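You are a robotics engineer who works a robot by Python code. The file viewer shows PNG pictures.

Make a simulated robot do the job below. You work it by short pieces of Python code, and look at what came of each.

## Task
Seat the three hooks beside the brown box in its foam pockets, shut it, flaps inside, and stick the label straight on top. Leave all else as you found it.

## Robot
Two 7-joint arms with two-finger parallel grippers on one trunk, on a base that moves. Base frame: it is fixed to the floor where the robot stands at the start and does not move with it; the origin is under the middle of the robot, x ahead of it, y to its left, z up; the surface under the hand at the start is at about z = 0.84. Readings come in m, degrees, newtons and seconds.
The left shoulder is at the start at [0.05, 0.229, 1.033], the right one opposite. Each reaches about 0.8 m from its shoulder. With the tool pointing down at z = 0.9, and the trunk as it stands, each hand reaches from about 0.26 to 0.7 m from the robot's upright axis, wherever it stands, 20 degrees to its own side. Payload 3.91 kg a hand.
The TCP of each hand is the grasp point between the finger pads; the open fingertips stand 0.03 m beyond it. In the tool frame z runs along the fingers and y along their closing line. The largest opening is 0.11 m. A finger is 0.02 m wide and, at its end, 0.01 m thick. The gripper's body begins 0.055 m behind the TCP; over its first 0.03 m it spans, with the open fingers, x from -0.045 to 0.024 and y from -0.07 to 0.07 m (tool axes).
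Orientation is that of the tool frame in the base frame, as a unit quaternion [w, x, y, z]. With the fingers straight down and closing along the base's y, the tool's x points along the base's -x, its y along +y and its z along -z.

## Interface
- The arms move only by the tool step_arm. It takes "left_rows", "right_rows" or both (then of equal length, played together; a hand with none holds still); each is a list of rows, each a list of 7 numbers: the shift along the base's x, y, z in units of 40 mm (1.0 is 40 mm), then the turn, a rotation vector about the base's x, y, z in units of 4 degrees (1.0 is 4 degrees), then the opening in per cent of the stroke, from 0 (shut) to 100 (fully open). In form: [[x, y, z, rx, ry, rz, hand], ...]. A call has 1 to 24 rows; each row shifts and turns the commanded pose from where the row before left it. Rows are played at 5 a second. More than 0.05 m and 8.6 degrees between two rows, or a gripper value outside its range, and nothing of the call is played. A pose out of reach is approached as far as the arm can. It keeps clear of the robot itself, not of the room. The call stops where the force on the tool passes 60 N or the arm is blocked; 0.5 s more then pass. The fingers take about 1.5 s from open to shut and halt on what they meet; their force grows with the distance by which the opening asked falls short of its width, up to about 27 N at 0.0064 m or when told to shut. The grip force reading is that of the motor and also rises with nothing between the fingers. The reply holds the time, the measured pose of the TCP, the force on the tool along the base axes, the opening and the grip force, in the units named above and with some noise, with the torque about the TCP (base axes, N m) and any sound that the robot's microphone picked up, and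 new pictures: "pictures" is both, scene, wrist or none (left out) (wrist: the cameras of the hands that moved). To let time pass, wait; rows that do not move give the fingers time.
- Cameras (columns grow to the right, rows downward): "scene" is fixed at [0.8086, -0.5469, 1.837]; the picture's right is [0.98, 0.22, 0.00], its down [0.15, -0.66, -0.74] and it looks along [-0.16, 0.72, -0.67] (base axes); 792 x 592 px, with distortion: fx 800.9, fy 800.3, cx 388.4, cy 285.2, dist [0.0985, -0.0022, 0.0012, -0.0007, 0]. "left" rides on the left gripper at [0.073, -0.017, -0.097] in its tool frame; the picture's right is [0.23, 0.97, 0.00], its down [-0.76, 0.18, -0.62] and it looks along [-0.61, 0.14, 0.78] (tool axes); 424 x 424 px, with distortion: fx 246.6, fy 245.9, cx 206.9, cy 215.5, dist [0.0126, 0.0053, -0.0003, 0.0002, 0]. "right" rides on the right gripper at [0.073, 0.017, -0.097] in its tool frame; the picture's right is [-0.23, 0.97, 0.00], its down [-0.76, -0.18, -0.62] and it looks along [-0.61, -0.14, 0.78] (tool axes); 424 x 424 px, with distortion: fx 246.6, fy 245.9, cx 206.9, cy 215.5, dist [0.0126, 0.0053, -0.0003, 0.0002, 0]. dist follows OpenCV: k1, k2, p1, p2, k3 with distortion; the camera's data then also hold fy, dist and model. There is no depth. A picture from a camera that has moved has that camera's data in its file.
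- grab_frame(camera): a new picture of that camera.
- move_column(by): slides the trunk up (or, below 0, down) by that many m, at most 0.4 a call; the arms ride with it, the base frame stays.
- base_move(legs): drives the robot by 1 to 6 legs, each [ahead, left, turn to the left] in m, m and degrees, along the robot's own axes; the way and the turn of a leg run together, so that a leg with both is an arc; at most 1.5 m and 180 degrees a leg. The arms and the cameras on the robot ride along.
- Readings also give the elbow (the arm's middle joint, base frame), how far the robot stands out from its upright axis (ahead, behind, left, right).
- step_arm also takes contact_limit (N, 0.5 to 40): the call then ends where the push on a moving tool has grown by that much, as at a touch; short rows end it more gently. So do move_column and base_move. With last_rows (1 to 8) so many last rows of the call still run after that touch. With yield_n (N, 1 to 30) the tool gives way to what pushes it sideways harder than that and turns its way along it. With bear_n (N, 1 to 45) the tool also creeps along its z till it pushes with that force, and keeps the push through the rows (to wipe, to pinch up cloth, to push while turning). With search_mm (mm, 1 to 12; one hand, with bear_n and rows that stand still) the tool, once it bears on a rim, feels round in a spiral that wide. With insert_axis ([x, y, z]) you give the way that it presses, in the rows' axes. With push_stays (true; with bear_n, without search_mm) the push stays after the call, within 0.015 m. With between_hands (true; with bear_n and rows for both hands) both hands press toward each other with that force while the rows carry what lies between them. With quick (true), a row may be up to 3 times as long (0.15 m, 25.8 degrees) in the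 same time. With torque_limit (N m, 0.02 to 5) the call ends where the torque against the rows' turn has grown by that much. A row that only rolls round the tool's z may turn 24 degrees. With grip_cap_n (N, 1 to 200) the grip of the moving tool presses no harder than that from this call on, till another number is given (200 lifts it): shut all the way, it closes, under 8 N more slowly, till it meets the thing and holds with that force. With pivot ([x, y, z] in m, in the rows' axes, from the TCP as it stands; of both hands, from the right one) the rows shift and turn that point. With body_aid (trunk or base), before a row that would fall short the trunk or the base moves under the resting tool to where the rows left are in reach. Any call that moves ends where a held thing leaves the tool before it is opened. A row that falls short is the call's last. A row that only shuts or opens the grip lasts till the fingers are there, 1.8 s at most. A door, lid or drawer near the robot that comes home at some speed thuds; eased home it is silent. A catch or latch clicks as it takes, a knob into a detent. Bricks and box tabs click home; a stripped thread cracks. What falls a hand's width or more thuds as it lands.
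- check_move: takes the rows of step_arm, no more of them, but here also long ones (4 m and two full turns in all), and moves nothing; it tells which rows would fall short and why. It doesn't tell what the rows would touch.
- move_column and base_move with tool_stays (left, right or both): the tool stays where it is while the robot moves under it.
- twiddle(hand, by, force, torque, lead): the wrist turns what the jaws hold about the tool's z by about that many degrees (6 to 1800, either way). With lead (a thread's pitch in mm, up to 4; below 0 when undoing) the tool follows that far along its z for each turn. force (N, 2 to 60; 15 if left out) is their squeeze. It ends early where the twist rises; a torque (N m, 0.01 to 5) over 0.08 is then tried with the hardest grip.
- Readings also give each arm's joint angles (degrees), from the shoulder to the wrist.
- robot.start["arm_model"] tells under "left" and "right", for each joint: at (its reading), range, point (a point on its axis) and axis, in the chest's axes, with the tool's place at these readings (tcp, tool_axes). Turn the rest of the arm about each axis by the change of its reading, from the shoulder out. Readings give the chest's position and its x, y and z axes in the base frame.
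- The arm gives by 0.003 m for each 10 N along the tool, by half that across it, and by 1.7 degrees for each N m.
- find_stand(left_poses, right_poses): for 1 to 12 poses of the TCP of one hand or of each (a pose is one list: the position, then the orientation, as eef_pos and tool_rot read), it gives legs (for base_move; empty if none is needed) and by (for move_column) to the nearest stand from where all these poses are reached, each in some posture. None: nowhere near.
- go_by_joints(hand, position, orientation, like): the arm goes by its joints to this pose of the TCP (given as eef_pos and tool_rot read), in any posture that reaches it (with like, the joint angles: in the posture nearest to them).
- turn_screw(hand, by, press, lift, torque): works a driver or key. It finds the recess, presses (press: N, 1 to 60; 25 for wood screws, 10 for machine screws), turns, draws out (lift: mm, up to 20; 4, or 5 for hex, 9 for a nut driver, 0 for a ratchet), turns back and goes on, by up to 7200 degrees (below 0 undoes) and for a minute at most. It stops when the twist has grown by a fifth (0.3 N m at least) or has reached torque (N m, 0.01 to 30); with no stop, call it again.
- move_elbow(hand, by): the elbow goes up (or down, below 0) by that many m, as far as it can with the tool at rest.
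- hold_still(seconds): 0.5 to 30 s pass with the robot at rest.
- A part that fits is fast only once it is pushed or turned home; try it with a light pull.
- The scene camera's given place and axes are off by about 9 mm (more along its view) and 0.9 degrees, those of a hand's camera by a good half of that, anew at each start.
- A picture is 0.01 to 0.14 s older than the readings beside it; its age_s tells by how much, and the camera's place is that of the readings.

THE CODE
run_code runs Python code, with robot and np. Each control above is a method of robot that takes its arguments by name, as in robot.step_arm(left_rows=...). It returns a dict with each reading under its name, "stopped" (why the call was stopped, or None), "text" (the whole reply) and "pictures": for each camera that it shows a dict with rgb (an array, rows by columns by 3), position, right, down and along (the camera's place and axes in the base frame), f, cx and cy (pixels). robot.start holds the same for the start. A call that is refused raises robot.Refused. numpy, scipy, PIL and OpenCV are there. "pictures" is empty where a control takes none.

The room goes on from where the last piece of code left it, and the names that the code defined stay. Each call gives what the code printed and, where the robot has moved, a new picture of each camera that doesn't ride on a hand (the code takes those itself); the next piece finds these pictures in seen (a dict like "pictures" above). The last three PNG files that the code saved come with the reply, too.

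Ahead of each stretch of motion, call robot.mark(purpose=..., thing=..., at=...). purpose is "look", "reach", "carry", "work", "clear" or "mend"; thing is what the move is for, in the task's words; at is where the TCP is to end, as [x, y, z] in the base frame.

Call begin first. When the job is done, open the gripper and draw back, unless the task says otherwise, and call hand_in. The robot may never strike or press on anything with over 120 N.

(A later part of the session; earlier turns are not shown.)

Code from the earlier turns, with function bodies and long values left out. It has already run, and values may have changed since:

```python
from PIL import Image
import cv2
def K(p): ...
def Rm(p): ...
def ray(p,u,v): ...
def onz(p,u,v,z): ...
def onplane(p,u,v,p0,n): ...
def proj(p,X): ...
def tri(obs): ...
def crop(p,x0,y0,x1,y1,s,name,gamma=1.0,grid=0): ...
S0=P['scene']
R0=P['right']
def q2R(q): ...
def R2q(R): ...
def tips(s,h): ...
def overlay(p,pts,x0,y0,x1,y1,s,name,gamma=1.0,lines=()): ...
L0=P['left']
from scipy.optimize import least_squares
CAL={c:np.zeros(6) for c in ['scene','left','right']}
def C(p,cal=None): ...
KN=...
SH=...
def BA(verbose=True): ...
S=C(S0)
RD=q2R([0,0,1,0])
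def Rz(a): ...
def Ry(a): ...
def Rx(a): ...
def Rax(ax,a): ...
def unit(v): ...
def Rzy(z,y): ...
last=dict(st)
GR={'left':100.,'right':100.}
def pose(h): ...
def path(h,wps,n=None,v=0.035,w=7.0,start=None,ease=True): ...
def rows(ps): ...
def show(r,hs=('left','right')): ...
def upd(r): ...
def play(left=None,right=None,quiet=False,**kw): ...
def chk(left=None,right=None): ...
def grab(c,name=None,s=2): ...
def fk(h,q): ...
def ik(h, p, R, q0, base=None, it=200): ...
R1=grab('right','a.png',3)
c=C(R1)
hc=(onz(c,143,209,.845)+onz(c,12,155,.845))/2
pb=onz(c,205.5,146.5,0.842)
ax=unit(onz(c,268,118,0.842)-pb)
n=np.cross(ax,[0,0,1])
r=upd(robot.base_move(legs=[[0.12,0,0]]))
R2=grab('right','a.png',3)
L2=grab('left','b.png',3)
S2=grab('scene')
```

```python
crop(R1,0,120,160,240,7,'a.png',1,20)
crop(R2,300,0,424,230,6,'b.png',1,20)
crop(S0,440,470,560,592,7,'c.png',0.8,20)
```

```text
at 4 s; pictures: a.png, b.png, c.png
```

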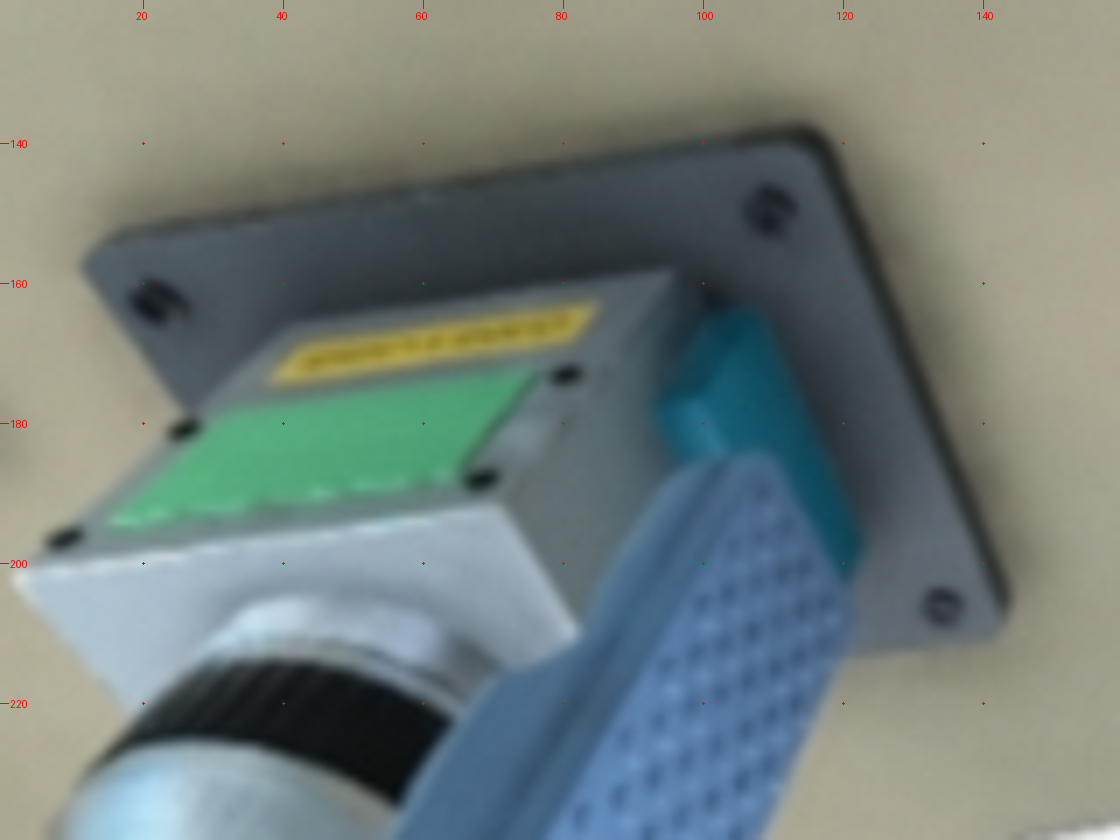

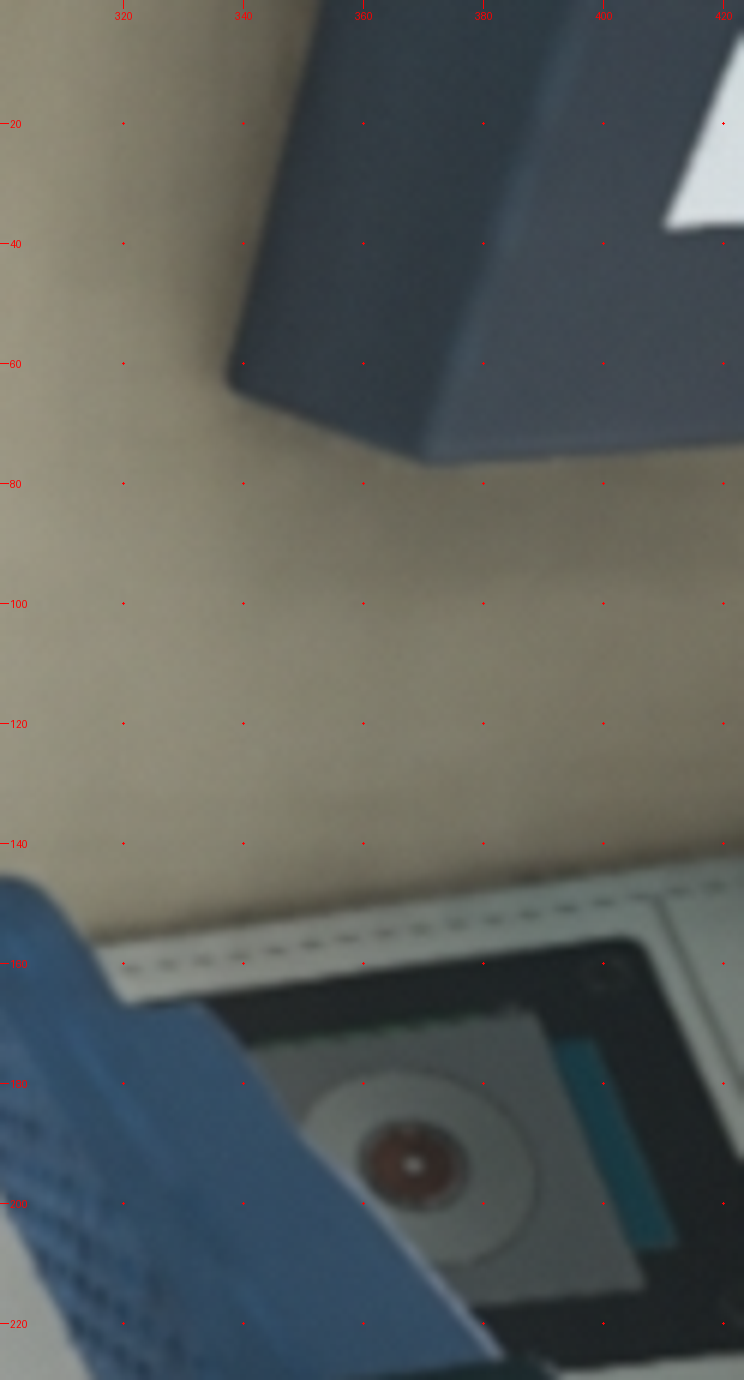

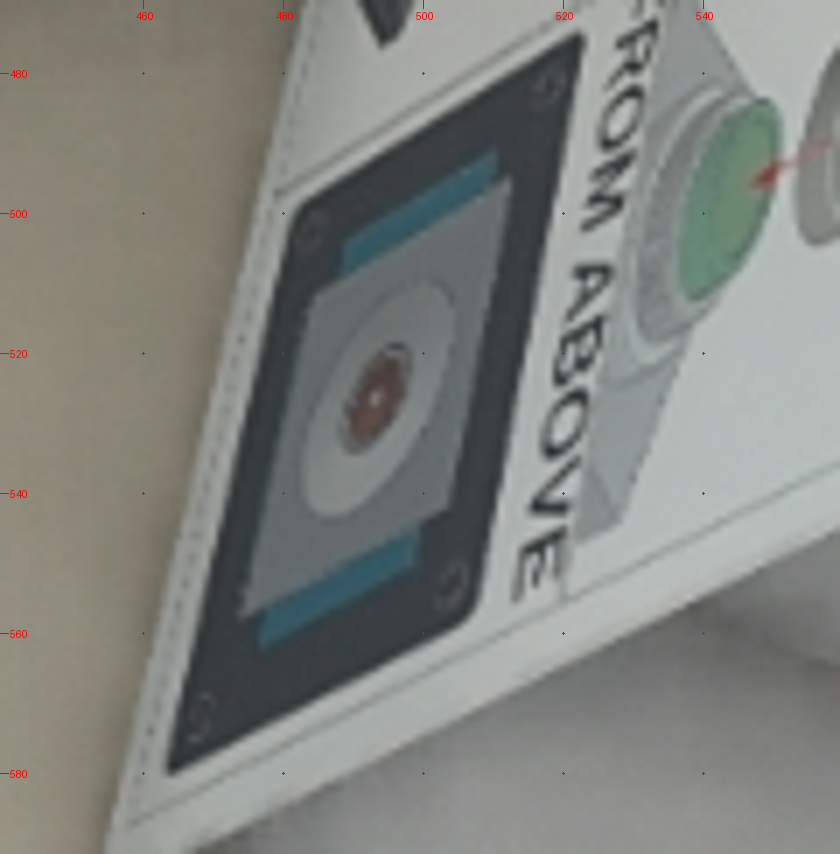

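```python
def grab(c,name=None,s=2,n=5):
    ps=[robot.grab_frame(camera=c)['pictures'][c] for i in range(n)]
    p=dict(ps[-1]); p['cam']=c; p['state']=dict(last)
    p['rgb']=np.mean([q['rgb'] for q in ps[min(1,n-1):]],0).round().astype(np.uint8)
    for k in ('position','right','down','along'): p[k]=np.mean([q[k] for q in ps],0)
    p['sd']=np.std([q['position'] for q in ps],0)
    if name:
        im=Image.fromarray(p['rgb']); im.resize((im.width*s,im.height*s),Image.LANCZOS).save(name)
    return p
old=R2['position']; R2=grab('right'); L2=grab('left'); S2=grab('scene'); print(old,R2['position'],R2['sd'])
tL2=tips(last,'left')
KN+=[(S2,(tL2[2]+tL2[3])/2,316.2,261.0,1),(S2,tL2[4],343.5,213.9,.8)]
SH.update({'scr1':[(R1,109.6,149.6,.6),(R2,54.8,42,.7),(R0,17.8,251.5,.7)],'scr2':[(R1,134.1,206.1,.6),(R2,96.2,133,.6)],
'h1b':[(R1,205.5,146.5,.7),(R2,180.2,42,.8),(R0,116.3,245.8,1)],'h1e':[(R1,165.3,196.2,.6),(R2,119.6,81.7,.7)],'h1k':[(R1,205.3,170,1),(R2,174,49.5,1.5)],
'h2b':[(R1,191.1,249.3,.7),(R2,171.8,199.5,.7)],
'labFR':[(S0,365,497.8,.5),(R1,377.5,166.7,.5),(R2,410,37.8,.5)],'sgn':[(S0,493,526.6,.5),(R2,368.3,193.6,.5)],'sgn2':[(S0,512.6,494.5,.7),(R2,407,214.2,.7)],
'bFLt':[(S0,383.2,243,.8),(L2,270,216.5,1)],'notch':[(S0,359.2,293,1.5),(L2,126,183.3,1)],'bFLb':[(L0,229.8,227.8,1),(L2,254.5,164,1)],'bFRb':[(R0,394.5,150.5,1),(L2,7,92,1.5)]})
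SH['bar'].append((R1,402.5,74,1))
SH.pop('leg')
PT=BA()
```

```text
[ 0.6059 -0.1534  1.1556] [ 0.6059 -0.1534  1.1556] [0. 0. 0.]
scene [1.5874 3.1376 8.8077] [0.7181 0.3063 0.2774]
left [-1.7913  3.2973  8.0949] [0.1117 0.0868 0.2773]
right [  5.063    1.0175 -10.4608] [ 0.2683 -0.7242  0.2602]
known res [[-0.0, -0.3], [0.5, 1.1], [-0.5, -0.2], [-0.4, -0.4], [0.2, -0.7], [-0.1, 1.1], [0.4, -0.4], [-0.6, 0.1], [-0.4, -0.7], [-0.3, -0.2], [-0.0, -0.3], [0.6, -1.3], [0.6, 0.2], [0.4, 0.5]]
labNL [0.5384 0.0309 0.9155] [[-0.3, 0.5], [0.3, 0.1]]
bar [0.5615 0.0146 0.9147] [[0.3, 1.6], [-0.2, 0.2], [0.7, -0.2]]
tabFL [0.5352 0.802  0.8421] [[0.0, -0.1], [-0.1, -0.1]]
blk [0.5676 0.0058 0.845 ] [[0.1, -0.1], [-0.2, -0.1]]
scr1 [ 0.5901 -0.3025  0.8503] [[-0.1, -0.4], [0.3, 0.2], [-0.4, 0.2]]
scr2 [ 0.6844 -0.307   0.853 ] [[0.1, -0.1], [-0.1, 0.0]]
h1b [ 0.6174 -0.1771  0.8417] [[0.0, -0.6], [0.4, 0.4], [-0.8, 0.3]]
h1e [ 0.6279 -0.2263  0.9324] [[0.4, -0.2], [-0.4, 0.2]]
h1k [ 0.6176 -0.1777  0.9095] [[0.0, -0.0], [-0.0, 0.0]]
h2b [ 0.8121 -0.2488  0.8405] [[0.2, -0.1], [-0.2, 0.1]]
labFR [0.6518 0.0102 0.9184] [[-0.1, 0.1], [0.3, 0.0], [-0.2, 0.0]]
sgn [0.8178 0.017  0.9025] [[0.0, -0.2], [-0.2, -0.0]]
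sgn2 [0.8361 0.0497 0.9313] [[0.0, -0.0], [-0.0, -0.0]]
bFLt [0.5692 0.4691 0.9575] [[0.2, -0.3], [-0.2, -0.3]]
notch [0.5595 0.33   0.9644] [[-2.1, 1.2], [0.2, 0.5]]
bFLb [0.5692 0.4705 0.8433] [[0.2, 0.1], [-0.1, -0.0]]
bFRb [0.5522 0.1663 0.8399] [[0.0, 0.0], [0.0, -0.0]]
at 4 s; pictures: none, as the robot has not moved
```

```python
from scipy.ndimage import map_coordinates, gaussian_filter
def tear(x,y,th,Rb,rs,L,z,n=120):
    a=np.arcsin((Rb-rs)/L); pts=[];nr=[]
    for t in np.linspace(np.pi/2-a,3*np.pi/2+a,n//3): nr.append([np.cos(t),np.sin(t)]); pts.append(Rb*np.array(nr[-1]))
    n1=np.array([np.sin(a),-np.cos(a)])
    for s in np.linspace(0,1,n//4)[1:-1]: pts.append(Rb*n1*(1-s)+s*(np.array([L,0])+rs*n1)); nr.append(n1)
    for t in np.linspace(-np.pi/2+a,np.pi/2-a,n//7): nr.append([np.cos(t),np.sin(t)]); pts.append(np.array([L,0])+rs*np.array(nr[-1]))
    n1=np.array([np.sin(a),np.cos(a)])
    for s in np.linspace(1,0,n//4)[1:]: pts.append(Rb*n1*(1-s)+s*(np.array([L,0])+rs*n1)); nr.append(n1)
    R=Rz(th)[:2,:2]; pts=np.array(pts)@R.T+[x,y]; nr=np.array(nr)@R.T
    return np.c_[pts,np.full(len(pts),z)],np.c_[nr,np.zeros(len(nr))]
def ortho(p,z,x0,x1,y0,y1,res=0.0003,gamma=1.0,lines=(),name=None):
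    xs=np.arange(x1,x0,-res);ys=np.arange(y1,y0,-res); Y,X=np.meshgrid(ys,xs)
    c=(np.stack([X,Y,np.full_like(X,z)],-1)-p['position'])@Rm(p).T; a=c[...,0]/c[...,2];b=c[...,1]/c[...,2];r2=a*a+b*b;k1,k2,p1,p2,_=p['dist']
    f=1+k1*r2+k2*r2*r2; u=p['f']*(a*f+2*p1*a*b+p2*(r2+2*a*a))+p['cx']; v=p['fy']*(b*f+p1*(r2+2*b*b)+2*p2*a*b)+p['cy']
    im=cv2.remap((255*(p['rgb']/255.)**gamma).astype(np.uint8),u.astype(np.float32),v.astype(np.float32),cv2.INTER_CUBIC)
    from PIL import ImageDraw
    im=Image.fromarray(im);d=ImageDraw.Draw(im)
    for x in np.arange(np.ceil(x0/.02)*.02,x1,.02):
        d.text((2,(x1-x)/res-5),'%.2f'%x,fill=(255,0,0))
        for y in np.arange(np.ceil(y0/.02)*.02,y1,.02): d.ellipse([(y1-y)/res-1,(x1-x)/res-1,(y1-y)/res+1,(x1-x)/res+1],fill=(255,0,0))
    for y in np.arange(np.ceil(y0/.02)*.02,y1,.02): d.text(((y1-y)/res-10,2),'%.2f'%y,fill=(255,0,0))
    for L in lines: d.line([((y1-q[1])/res,(x1-q[0])/res) for q in L],fill=(0,255,0))
    if name: im.save(name)
    return im
def edges(p,feat,pts,nr,rng=0.004,thr=3,sign=-1):
    ts=np.linspace(-rng,rng,41);out=[]
    for X,n in zip(pts,nr):
        uv=proj(p,X+ts[:,None]*n)
        if uv.min()<1 or uv[:,0].max()>feat.shape[1]-2 or uv[:,1].max()>feat.shape[0]-2: continue
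        if 'mask' in p and p['mask'][uv[:,1].astype(int),uv[:,0].astype(int)].any(): continue
        f=map_coordinates(feat,[uv[:,1],uv[:,0]],order=3,prefilter=False); g=np.gradient(f,ts*1000); g=g*sign if sign else abs(g); i=g.argmax()
        if g[i]>thr and 0<i<40: out.append(uv[i])
    return np.array(out)
def sdf(Pw,x,y,th,Rb,rs,L):
    q=(Pw[:,:2]-[x,y])@Rz(th)[:2,:2]; q[:,1]=abs(q[:,1]); b=(Rb-rs)/L;a=np.sqrt(1-b*b); k=q[:,0]*a-q[:,1]*b
    return np.where(k<0,np.linalg.norm(q,axis=1)-Rb,np.where(k>a*L,np.linalg.norm(q-[L,0],axis=1)-rs,q[:,0]*b+q[:,1]*a-Rb))
def onzs(p,uv,z):
    n=cv2.undistortPoints(np.array(uv,float)[:,None],K(p),np.array(p['dist'],float))[:,0]; d=np.c_[n,np.ones(len(n))]@Rm(p); return p['position']+d*((z-p['position'][2])/d[:,2])[:,None]
def fit_tear(views,x0,free,feat,rngs=(0.005,0.003),thr=3,sign=-1):
    x=np.array(x0,float)
    for rg in rngs:
        E=[(p,edges(p,feat(p),*tear(*x),rg,thr,sign)) for p in views]; E=[e for e in E if len(e[1])]
        def f(y):
            xx=x.copy();xx[free]=y
            return np.concatenate([sdf(onzs(p,e,xx[6]),*xx[:6]) for p,e in E])*1000
        s=least_squares(f,x[free],loss='cauchy',f_scale=0.4,x_scale=np.array([.001,.001,1,.001,.001,.001,.001])[free]);x[free]=s.x
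    print(x,[len(e) for p,e in E],'med',np.median(abs(s.fun)).round(2))
    return x
blue=lambda p:p['rgb'][...,2].astype(float)
H1=fit_tear([C(R1),C(R0)],[0.6165,-0.172,102,0.042,0.018,0.078,0.842],[0,1,2,3,4,5,6],blue)
H2=fit_tear([C(R1),C(R2)],[0.809,-0.254,-107,*H1[3:]],[0,1,2,6],blue)
c=C(R2); b3=onz(c,40.8,204,0.842); e3=onz(c,42,239.7,0.932);k3=onz(c,17.5,231,0.909);print(b3,k3,e3, np.degrees(np.arctan2(*(b3-e3)[[1,0]])))
print(onz(c,171.8,199.5,0.842),onz(c,167.8,226,0.909),onz(c,202,238.8,0.932))
th=np.degrees(np.arctan2(*(b3-e3)[[1,0]]))
H3=fit_tear([c],[b3[0]+0.005*np.cos(np.radians(th)),b3[1]+0.005*np.sin(np.radians(th)),th,*H1[3:]],[0,1,2],blue)
ortho(C(R1),0.842,0.54,0.9,-0.6,-0.04,0.0004,lines=[tear(*h)[0] for h in (H1,H2,H3)],name='a.png')
ortho(C(R2),0.842,0.54,0.9,-0.6,-0.04,0.0004,lines=[tear(*h)[0] for h in (H1,H2,H3)],name='b.png')
a=ortho(C(S2),0.865,0.54,0.8,0.14,0.5,0.0004,0.7);b=ortho(C(L2),0.865,0.54,0.8,0.14,0.5,0.0004,0.7)
Image.fromarray(np.vstack([a,b])).save('c.png')
```

```text
code15:37: RuntimeWarning: invalid value encountered in sqrt
  q=(Pw[:,:2]-[x,y])@Rz(th)[:2,:2]; q[:,1]=abs(q[:,1]); b=(Rb-rs)/L;a=np.sqrt(1-b*b); k=q[:,0]*a-q[:,1]*b
[  0.6182  -0.1698 101.429    0.0439   0.0204   0.075    0.8388] [111, 91] med 0.26
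[   0.8104   -0.2564 -104.6385    0.0439    0.0204    0.075     0.84  ] [92, 98] med 0.26
[ 0.774  -0.4545  0.842 ] [ 0.7722 -0.45    0.909 ] [ 0.777  -0.4029  0.932 ] -93.35303020865138
[ 0.8111 -0.2481  0.842 ] [ 0.809  -0.2459  0.909 ] [ 0.8214 -0.2003  0.932 ]
[  0.7754  -0.4656 -97.7665   0.0439   0.0204   0.075    0.8388] [71] med 0.22
at 4 s; pictures: a.png, b.png, c.png
```

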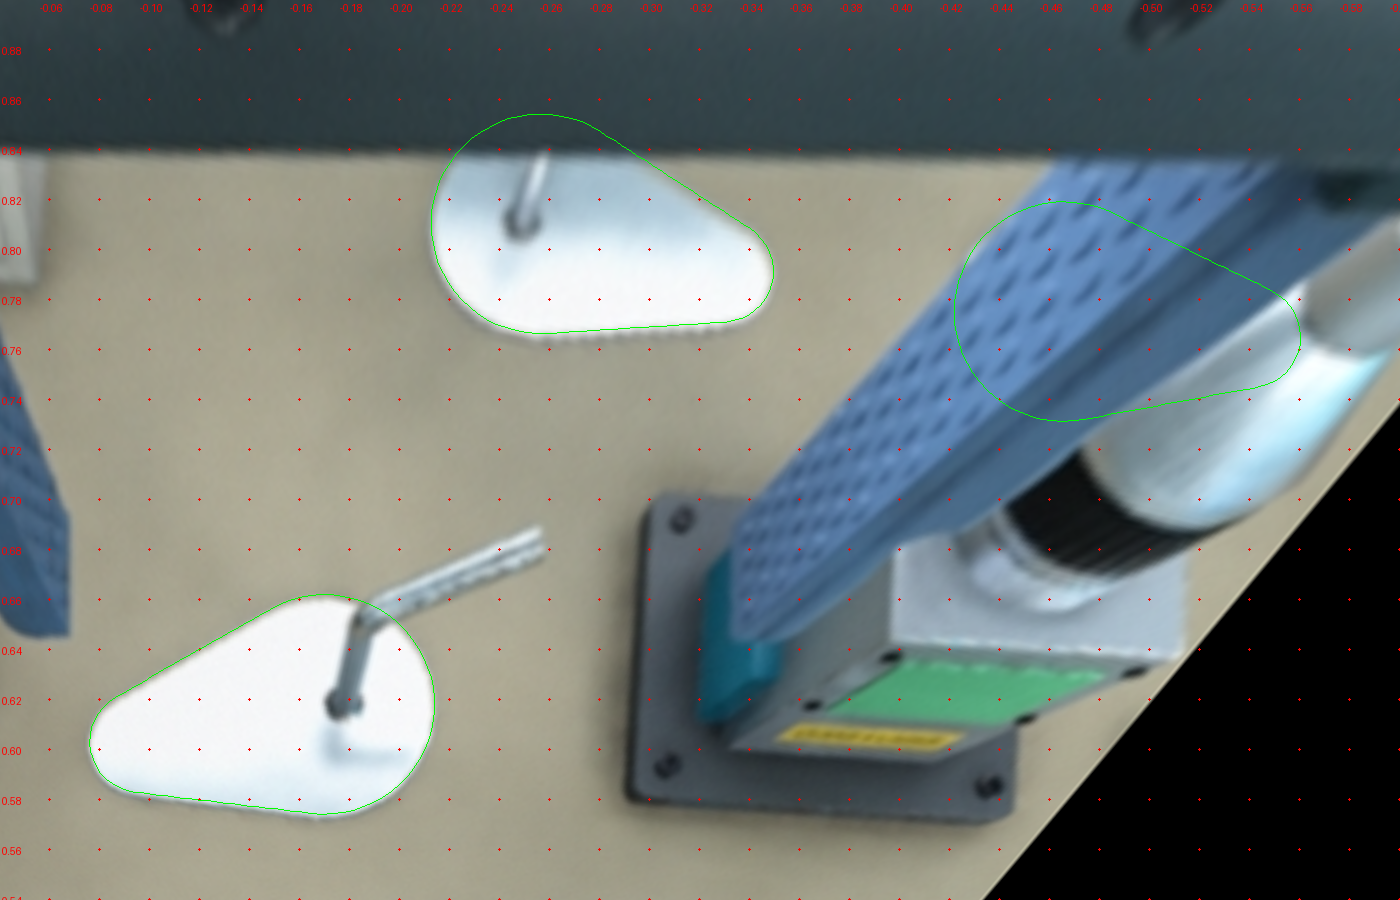

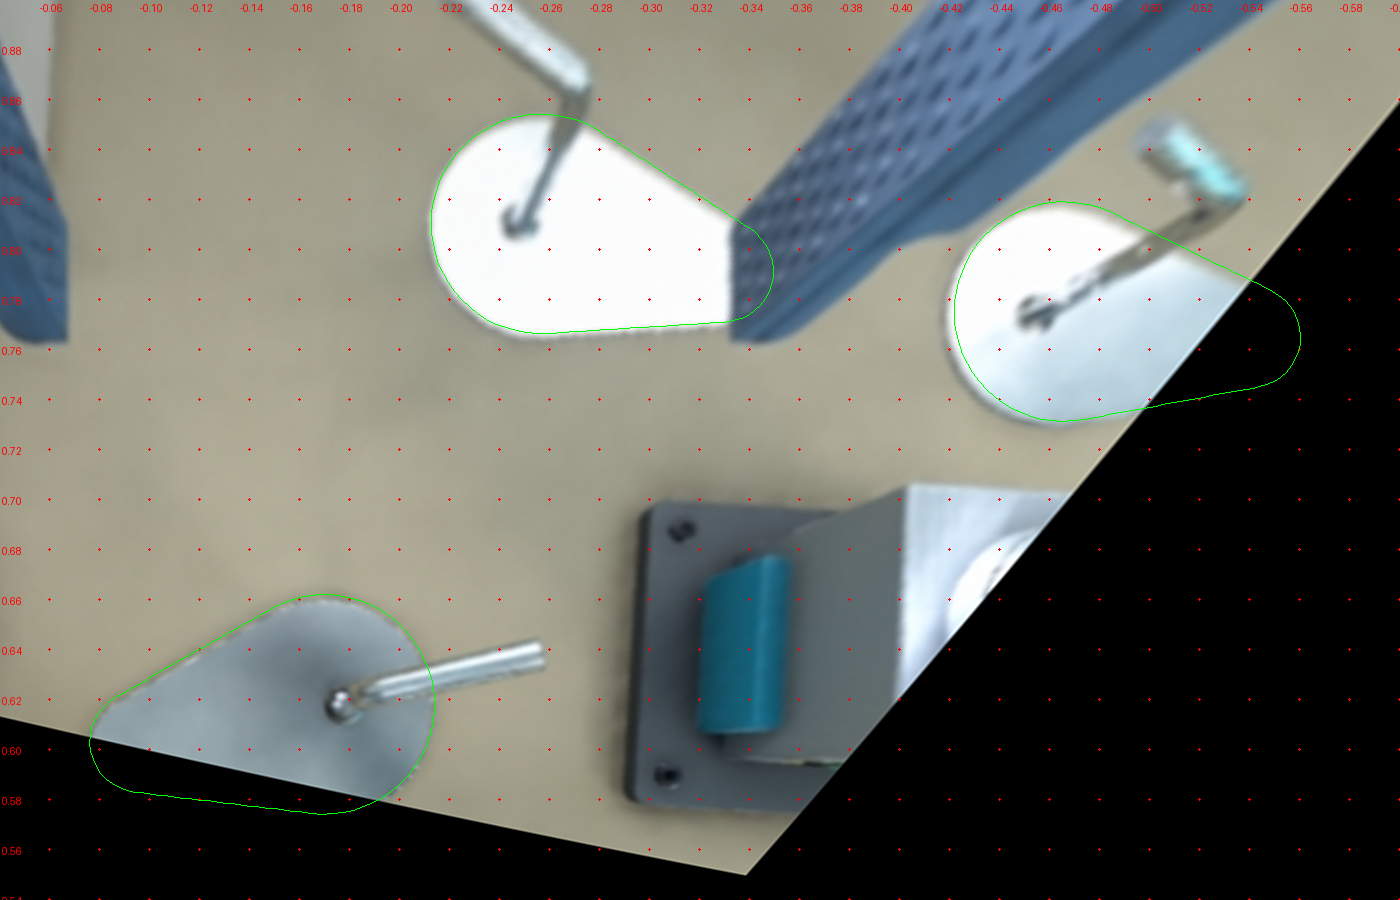

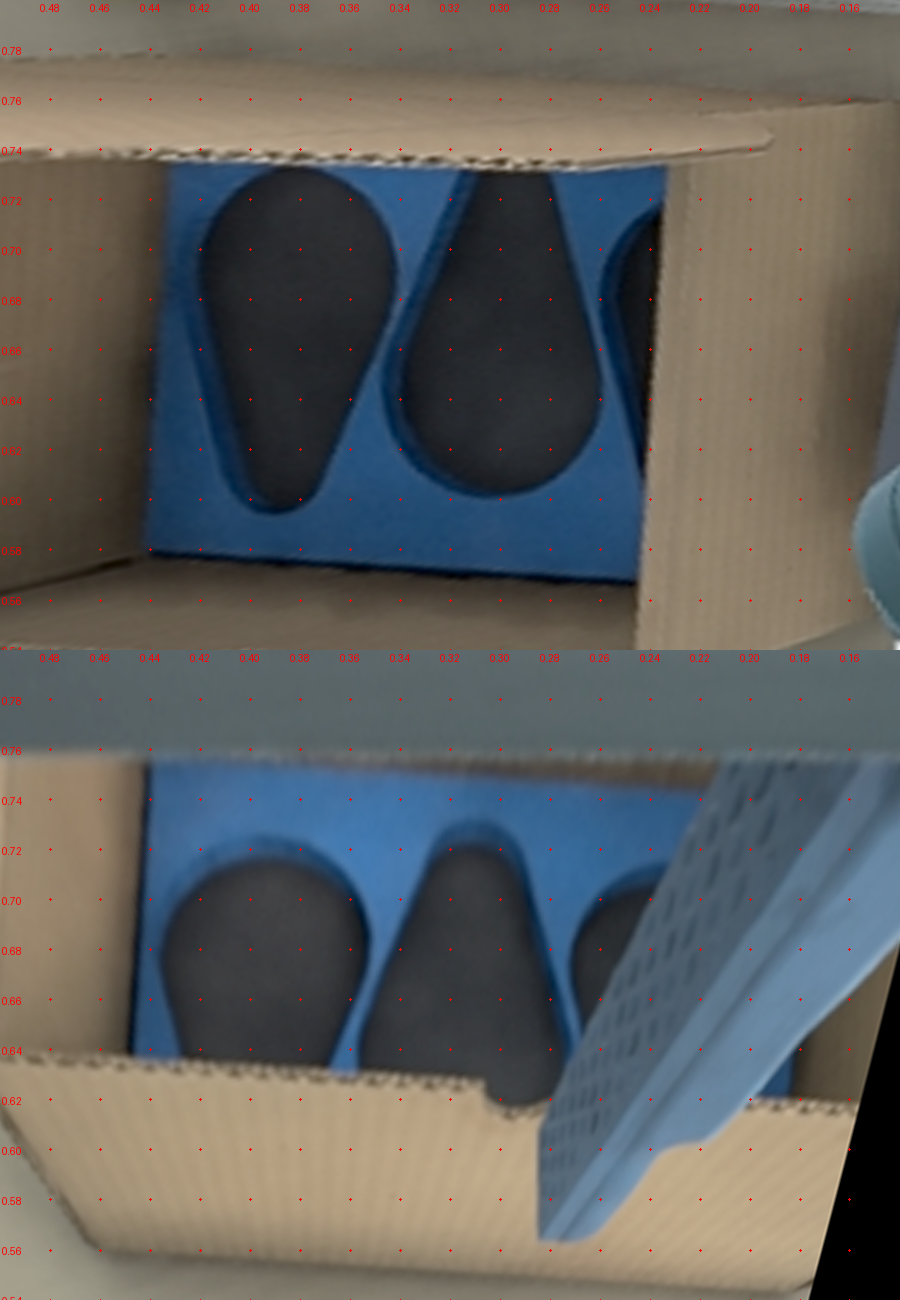

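```python
bl=lambda p:gaussian_filter(p['rgb'][...,2].astype(float)-p['rgb'][...,0].astype(float),0.3)/(p['rgb'].astype(float).sum(-1)+20)*200
def fit_pockets(views,x,free):
    # x: 3x(cx,cy), th,Rb,rs,L,ztop,depth
    x=np.array(x,float)
    def par(x,i): return [x[2*i],x[2*i+1],x[6]+(0 if i==1 else 180),x[7],x[8],x[9]]
    for rg in (0.005,0.003,0.003):
        E=[]
        for p in views:
            for i in range(3):
                pts,nr=tear(*par(x,i),x[10]); far=((pts-p['position'])*nr).sum(1)>0
                for fl in (0,1):
                    m=far==fl; e=edges(p,bl(p),pts[m]-[0,0,fl*x[11]],nr[m],rg,9,1)
                    if len(e): E.append((p,i,fl,e))
        def f(y):
            xx=x.copy();xx[free]=y
            return np.concatenate([sdf(onzs(p,e,xx[10]-fl*xx[11]),*par(xx,i)) for p,i,fl,e in E])*1000
        sc=np.full(12,.001);sc[6]=1
        s=least_squares(f,x[free],loss='cauchy',f_scale=0.4,x_scale=sc[free]);x[free]=s.x
    print(x,len(s.fun),np.median(abs(s.fun)))
    return x,[par(x,i)+[x[10]] for i in range(3)]
PX,PK=fit_pockets([C(S2),C(L2)],[0.678,0.228,0.646,0.315,0.688,0.396,-3.3,0.045,0.02,0.076,0.852,0.007],list(range(12)))
ls=[tear(*k)[0] for k in PK]
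a=ortho(C(S2),PX[10],0.54,0.8,0.14,0.5,0.0004,0.7,ls);b=ortho(C(L2),PX[10],0.54,0.8,0.14,0.5,0.0004,0.7,ls)
Image.fromarray(np.vstack([a,b])).save('c.png')
H1=fit_tear([C(R1),C(R0)],[*H1[:6],0.841],[0,1,2,3,4,5],blue)
S=C(S2)
ex=Rz(-3.25)@[1,0,0]; ey=Rz(-3.25)@[0,1,0]
BF=np.array([0.5607,0.3184,0.84])
def tobox(X): X=np.array(X)-BF; return np.array([X@ex,X@ey,X[2]])
print('FRt',tobox(onz(S,321.5,375,0.9575)),'FLt',tobox(PT['bFLt']),'BRb',tobox(onz(S,460.3,457.8,0.84)),'BRt',tobox(onz(S,466,404,0.9575)))
crop(S2,430,110,550,290,7,'a.png',0.8,20);crop(S2,420,270,540,470,7,'b.png',0.8,20)
```

```text
[ 0.6786  0.2301  0.6428  0.3136  0.6893  0.3964 -3.801   0.0417  0.0172  0.078   0.8528  0.0071] 317 0.35406044450401325
[  0.6171  -0.1698 101.5101   0.0435   0.0196   0.0761   0.841 ] [111, 92] med 0.39
FRt [-0.0019 -0.1542  0.1175] FLt [-0.      0.1509  0.1175] BRb [ 0.2064 -0.1536  0.    ] BRt [ 0.2061 -0.1481  0.1175]
at 4 s; pictures: c.png, a.png, b.png
```

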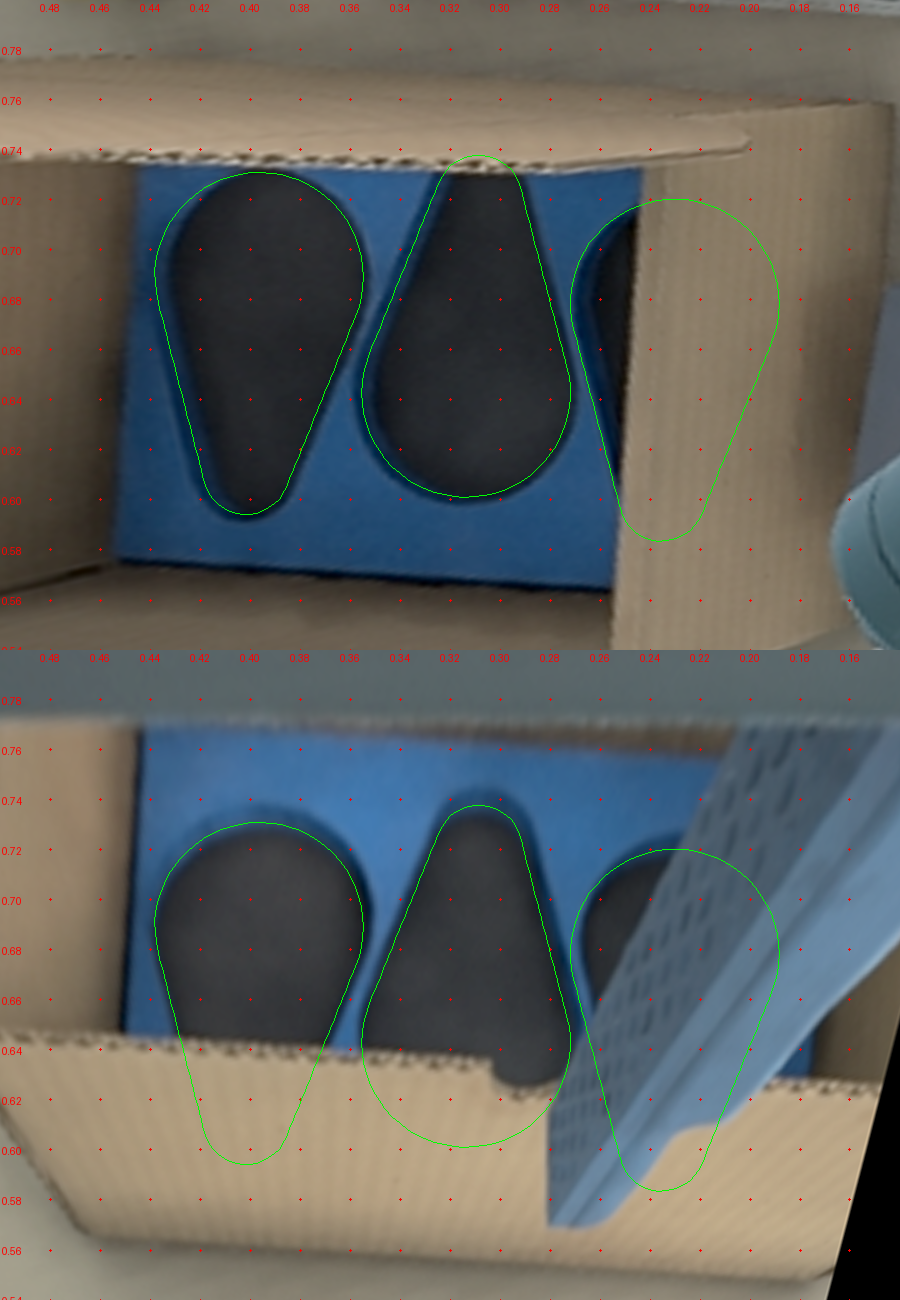

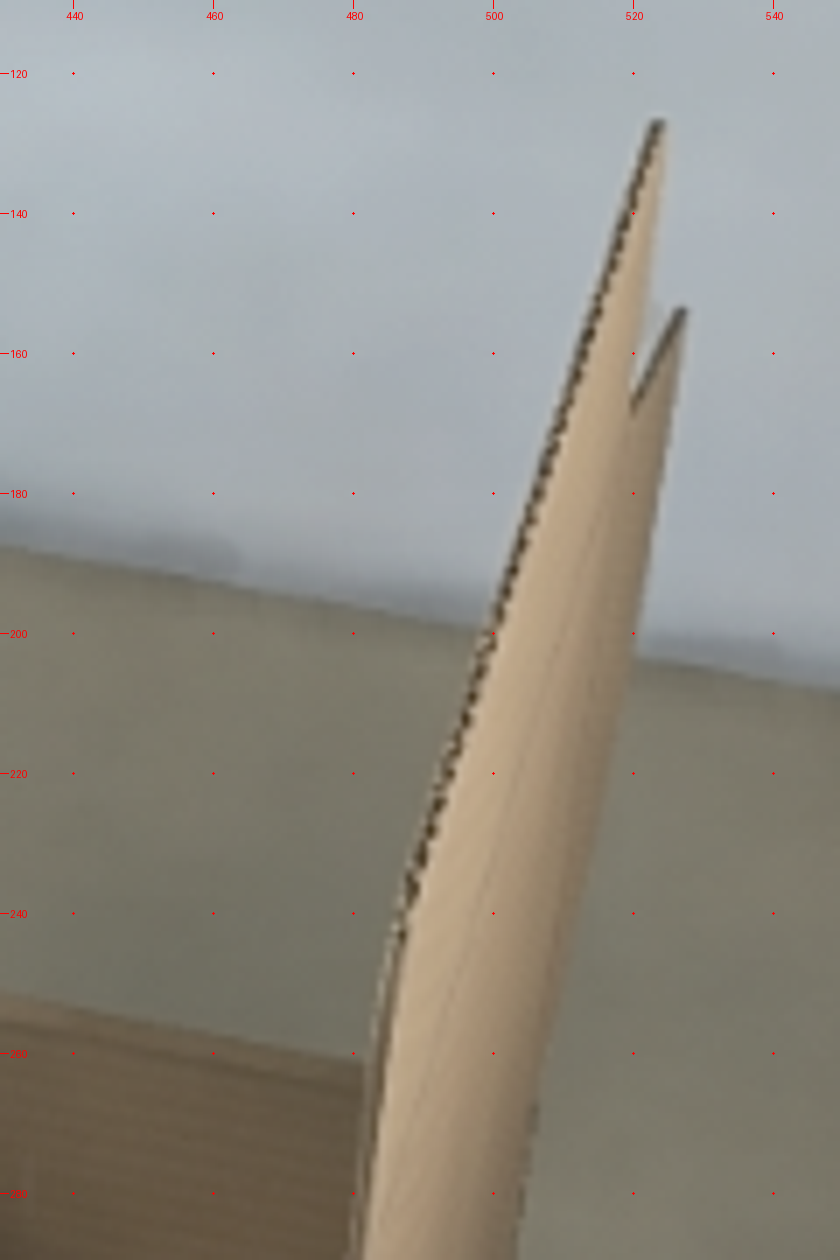

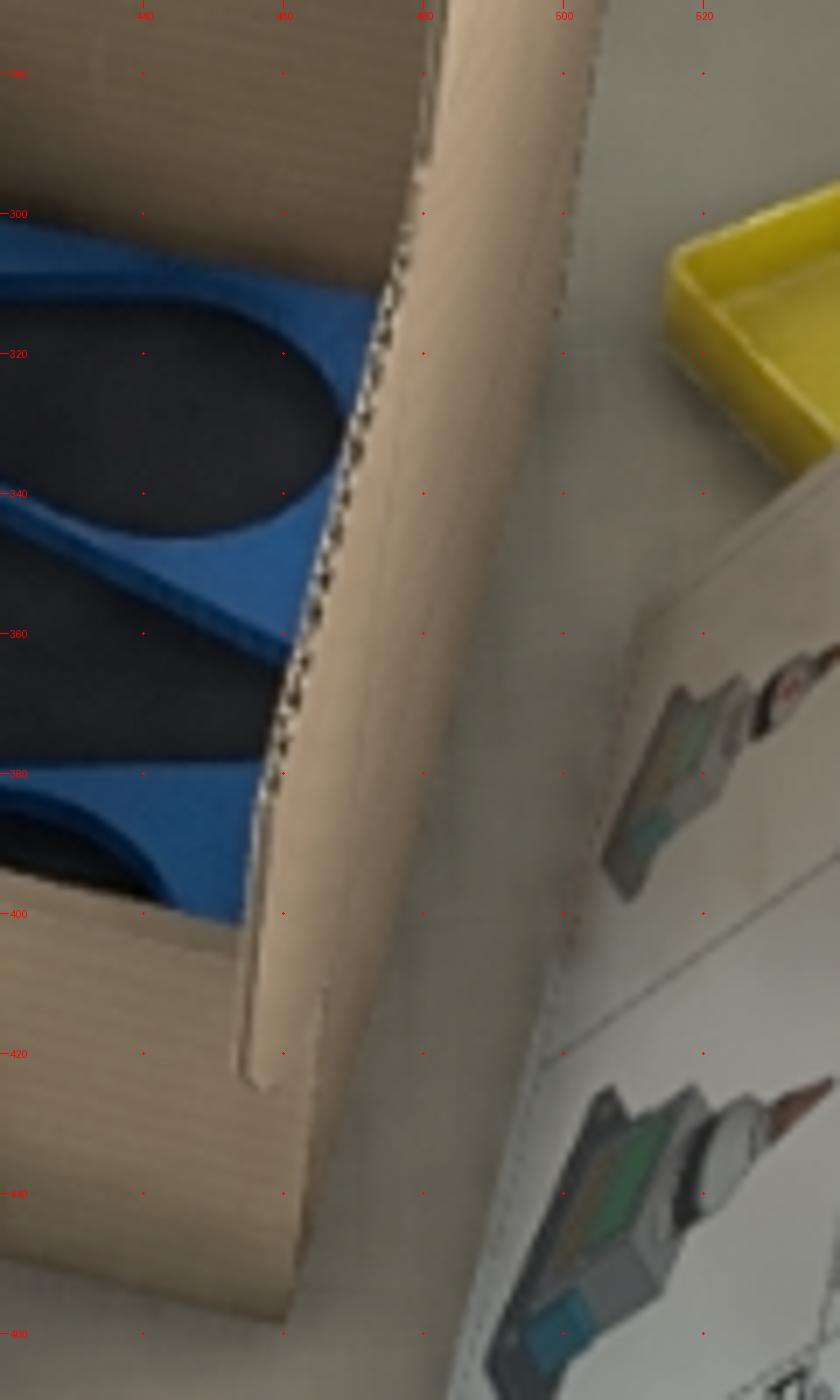

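```python
def dirv(a): return np.array([np.cos(np.radians(a)),np.sin(np.radians(a)),0])
th1=101.6
g1=np.array([0.6177,-0.1777,0.914])-0.005*dirv(th1); Rg1=Rz(th1-180)@RD
ps=path('right',[(g1+[0.004,0,0.085],Rz(8)@Rg1,45),(g1+[0,0,0.055],Rg1,36)])
chk(right=ps)
robot.mark(purpose='reach',thing='first hook',at=g1.tolist())
r=play(right=ps)
R3=grab('right')
overlay(C(R3),[PT['h1b'],PT['h1k'],PT['h1e'],PT['scr1'],PT['scr2']],0,0,424,290,4,'a.png',lines=[tear(*H1)[0]])
```

```text
every row is in reach
t 6.8 stopped: None
right pos [0.6176, -0.1825, 0.9707] q [-0.001, 0.631, 0.776, 0.0] F [0.0, -0.1, 0.1] T [0.01, 0.0, 0.02] w 0.0394 0.1 
   j [114.8, 36.5, -103.3, 87.3, -70.2, 92.8, -52.6] elb [0.4081, -0.4005, 1.1428]
right joints allow a turn about the tool's z of : [240.0, -120.0]
at 7 s; pictures: scene, a.png
```

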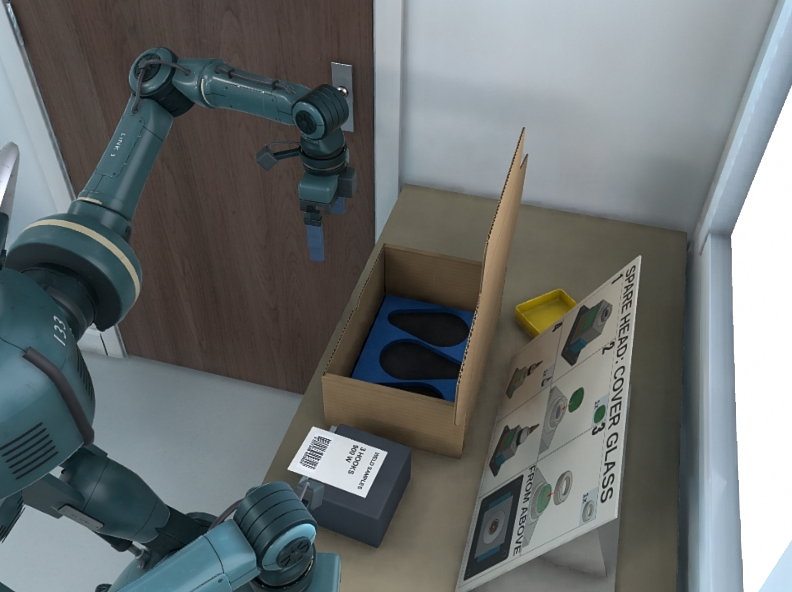

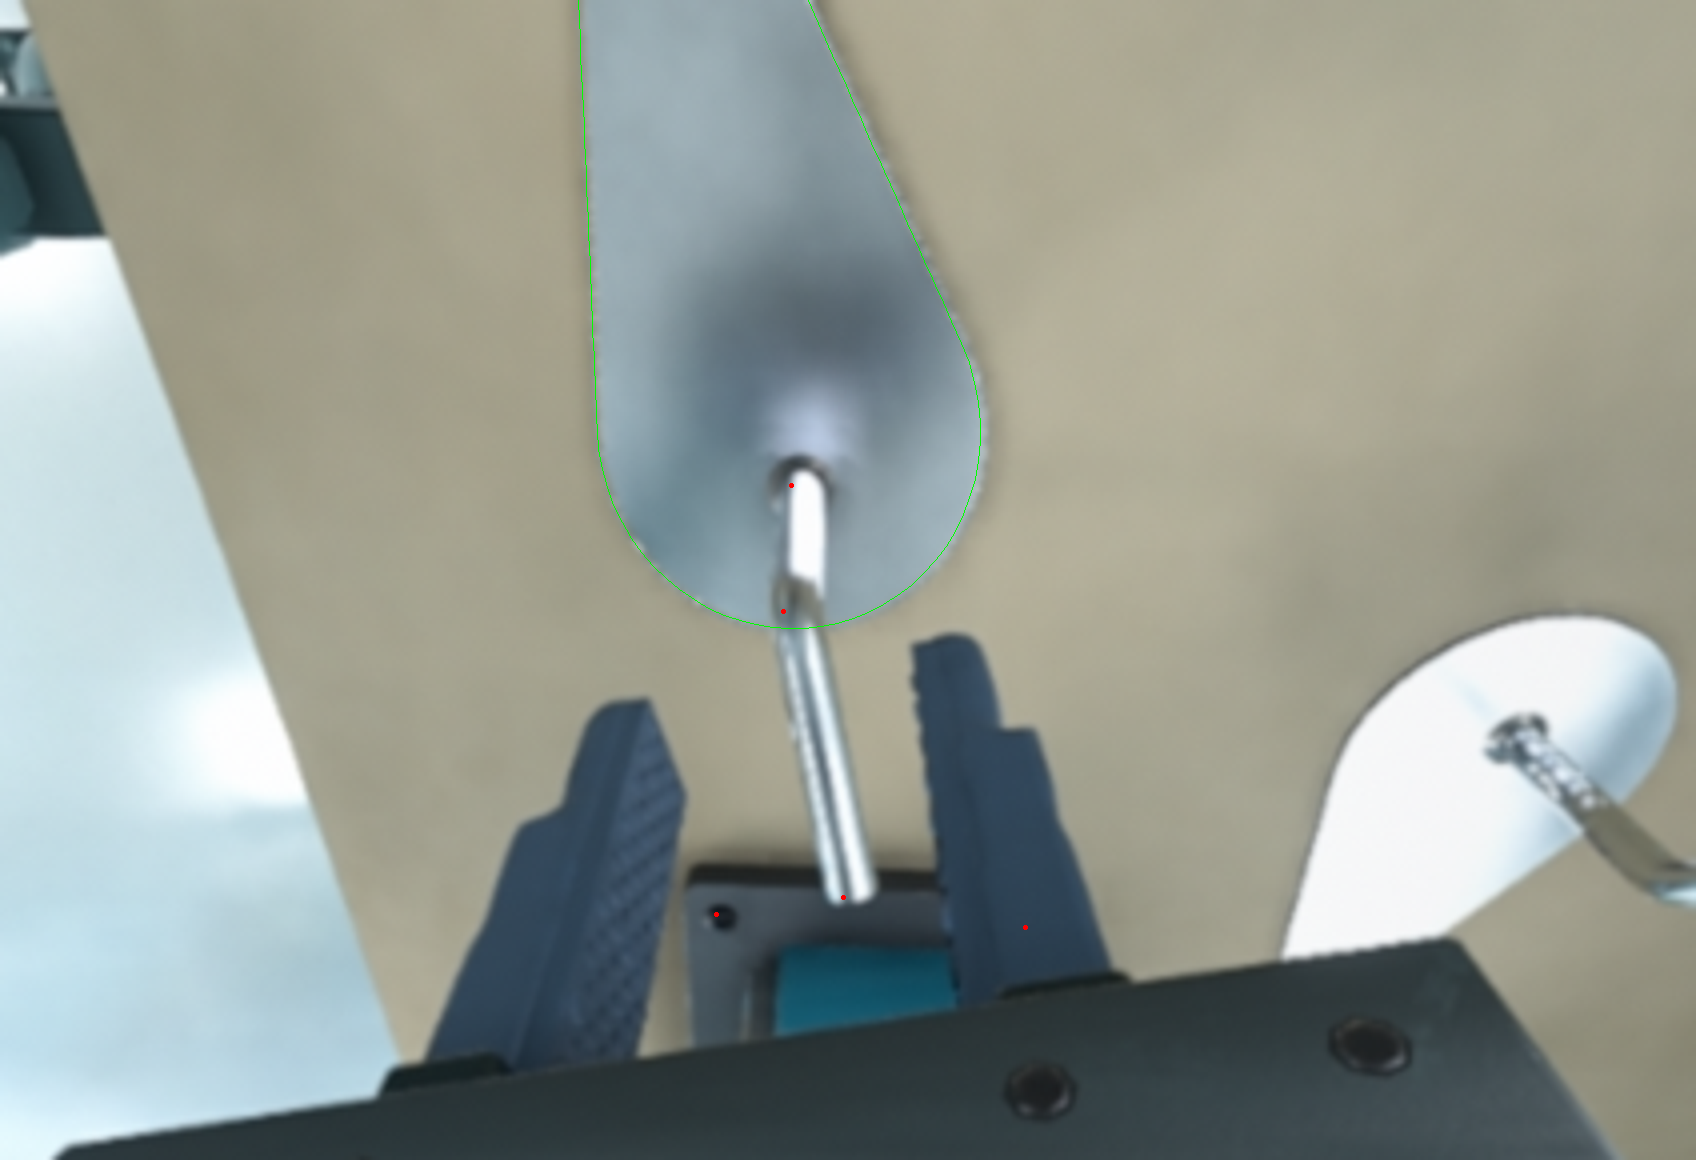

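```python
f4=lambda X,Y,s=4,x0=0,y0=0:(x0+X/s-.5,y0+Y/s-.5)
SH['h1b'].append((R3,*f4(801,486),.8));SH['h1e'].append((R3,*f4(851,898),.8));SH['h1k'].append((R3,*f4(798,606),1.2));SH['scr1'].append((R3,*f4(721,916),.6));SH['h2b'].append((R3,*f4(1518,738),.8))
t3=tips(last,'right'); KN+=[(R3,t3[1],*f4(650,698),1),(R3,t3[0],*f4(688,797),1),(R3,t3[5],*f4(911,644),1)]
PT=BA(False); print(CAL['right'],[PT[k] for k in ('h1b','h1k','h1e','h2b')])
H1=fit_tear([C(R3)],H1,[0,1,2,3,4],lambda p:p['rgb'][...,2].astype(float)-p['rgb'][...,0],thr=2)
k=PT['h1k']; g1=np.array([k[0],k[1],0.914])-0.005*dirv(th1); print(g1)
r=play(right=path('right',[(g1,Rg1,25)],v=0.02))
r=upd(robot.step_arm(right_rows=[[0,0,0,0,0,0,0]]));GR['right']=0;show(r,['right'])
R4=grab('right','a.png',3)
robot.mark(purpose='carry',thing='first hook',at=[0.702,0.396,0.92])
r=play(right=path('right',[(g1+[0,0,0.04],None,0),((0.575,-0.17,1.06),Rz(-56)@RD,0)],v=0.03))
R5=grab('right','b.png',3)
```

```text
[ 0.0041  0.0001 -0.0105  0.0102 -0.0138  0.0048] [array([ 0.6185, -0.1779,  0.8414]), array([ 0.6191, -0.1785,  0.9065]), array([ 0.6285, -0.2271,  0.9319]), array([ 0.8145, -0.2496,  0.8409])]
[  0.6174  -0.1706 101.8226   0.0439   0.0198   0.0761   0.841 ] [91] med 0.11
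[ 0.6201 -0.1834  0.914 ]
t 8.3 stopped: None
right pos [0.6216, -0.1841, 0.9131] q [-0.002, 0.634, 0.773, 0.0] F [0.1, -0.6, -0.2] T [0.01, 0.02, 0.01] w 0.0286 0.0 
   j [110.5, 37.3, -106.7, 90.0, -73.6, 86.1, -51.4] elb [0.4114, -0.3993, 1.1188]
right joints allow a turn about the tool's z of : [230.0, -120.0]
t 9.1 stopped: None
right pos [0.6215, -0.184, 0.9131] q [-0.002, 0.634, 0.774, 0.0] F [0.1, -0.2, 0.4] T [0.0, 0.01, 0.03] w 0.0097 26.6 
   j [110.5, 37.3, -106.7, 90.0, -73.6, 86.2, -51.5] elb [0.4114, -0.3993, 1.1188]
left_mean force : [-0.13, 0.19, 0.26]
right_mean force : [-0.12, 0.18, 0.14]
right joints allow a turn about the tool's z of : [230.0, -120.0]
t 11.2 stopped: None
right pos [0.5749, -0.1703, 1.0605] q [0.004, 0.468, 0.884, 0.0] F [-0.2, 0.0, -2.4] T [-0.02, -0.02, 0.0] w 0.0097 26.8 
   j [123.0, 36.4, -96.8, 89.5, -63.8, 102.8, -69.6] elb [0.3893, -0.3971, 1.174]
right joints allow a turn about the tool's z of : [260.0, -100.0]
at 11 s; pictures: scene, a.png, b.png
```

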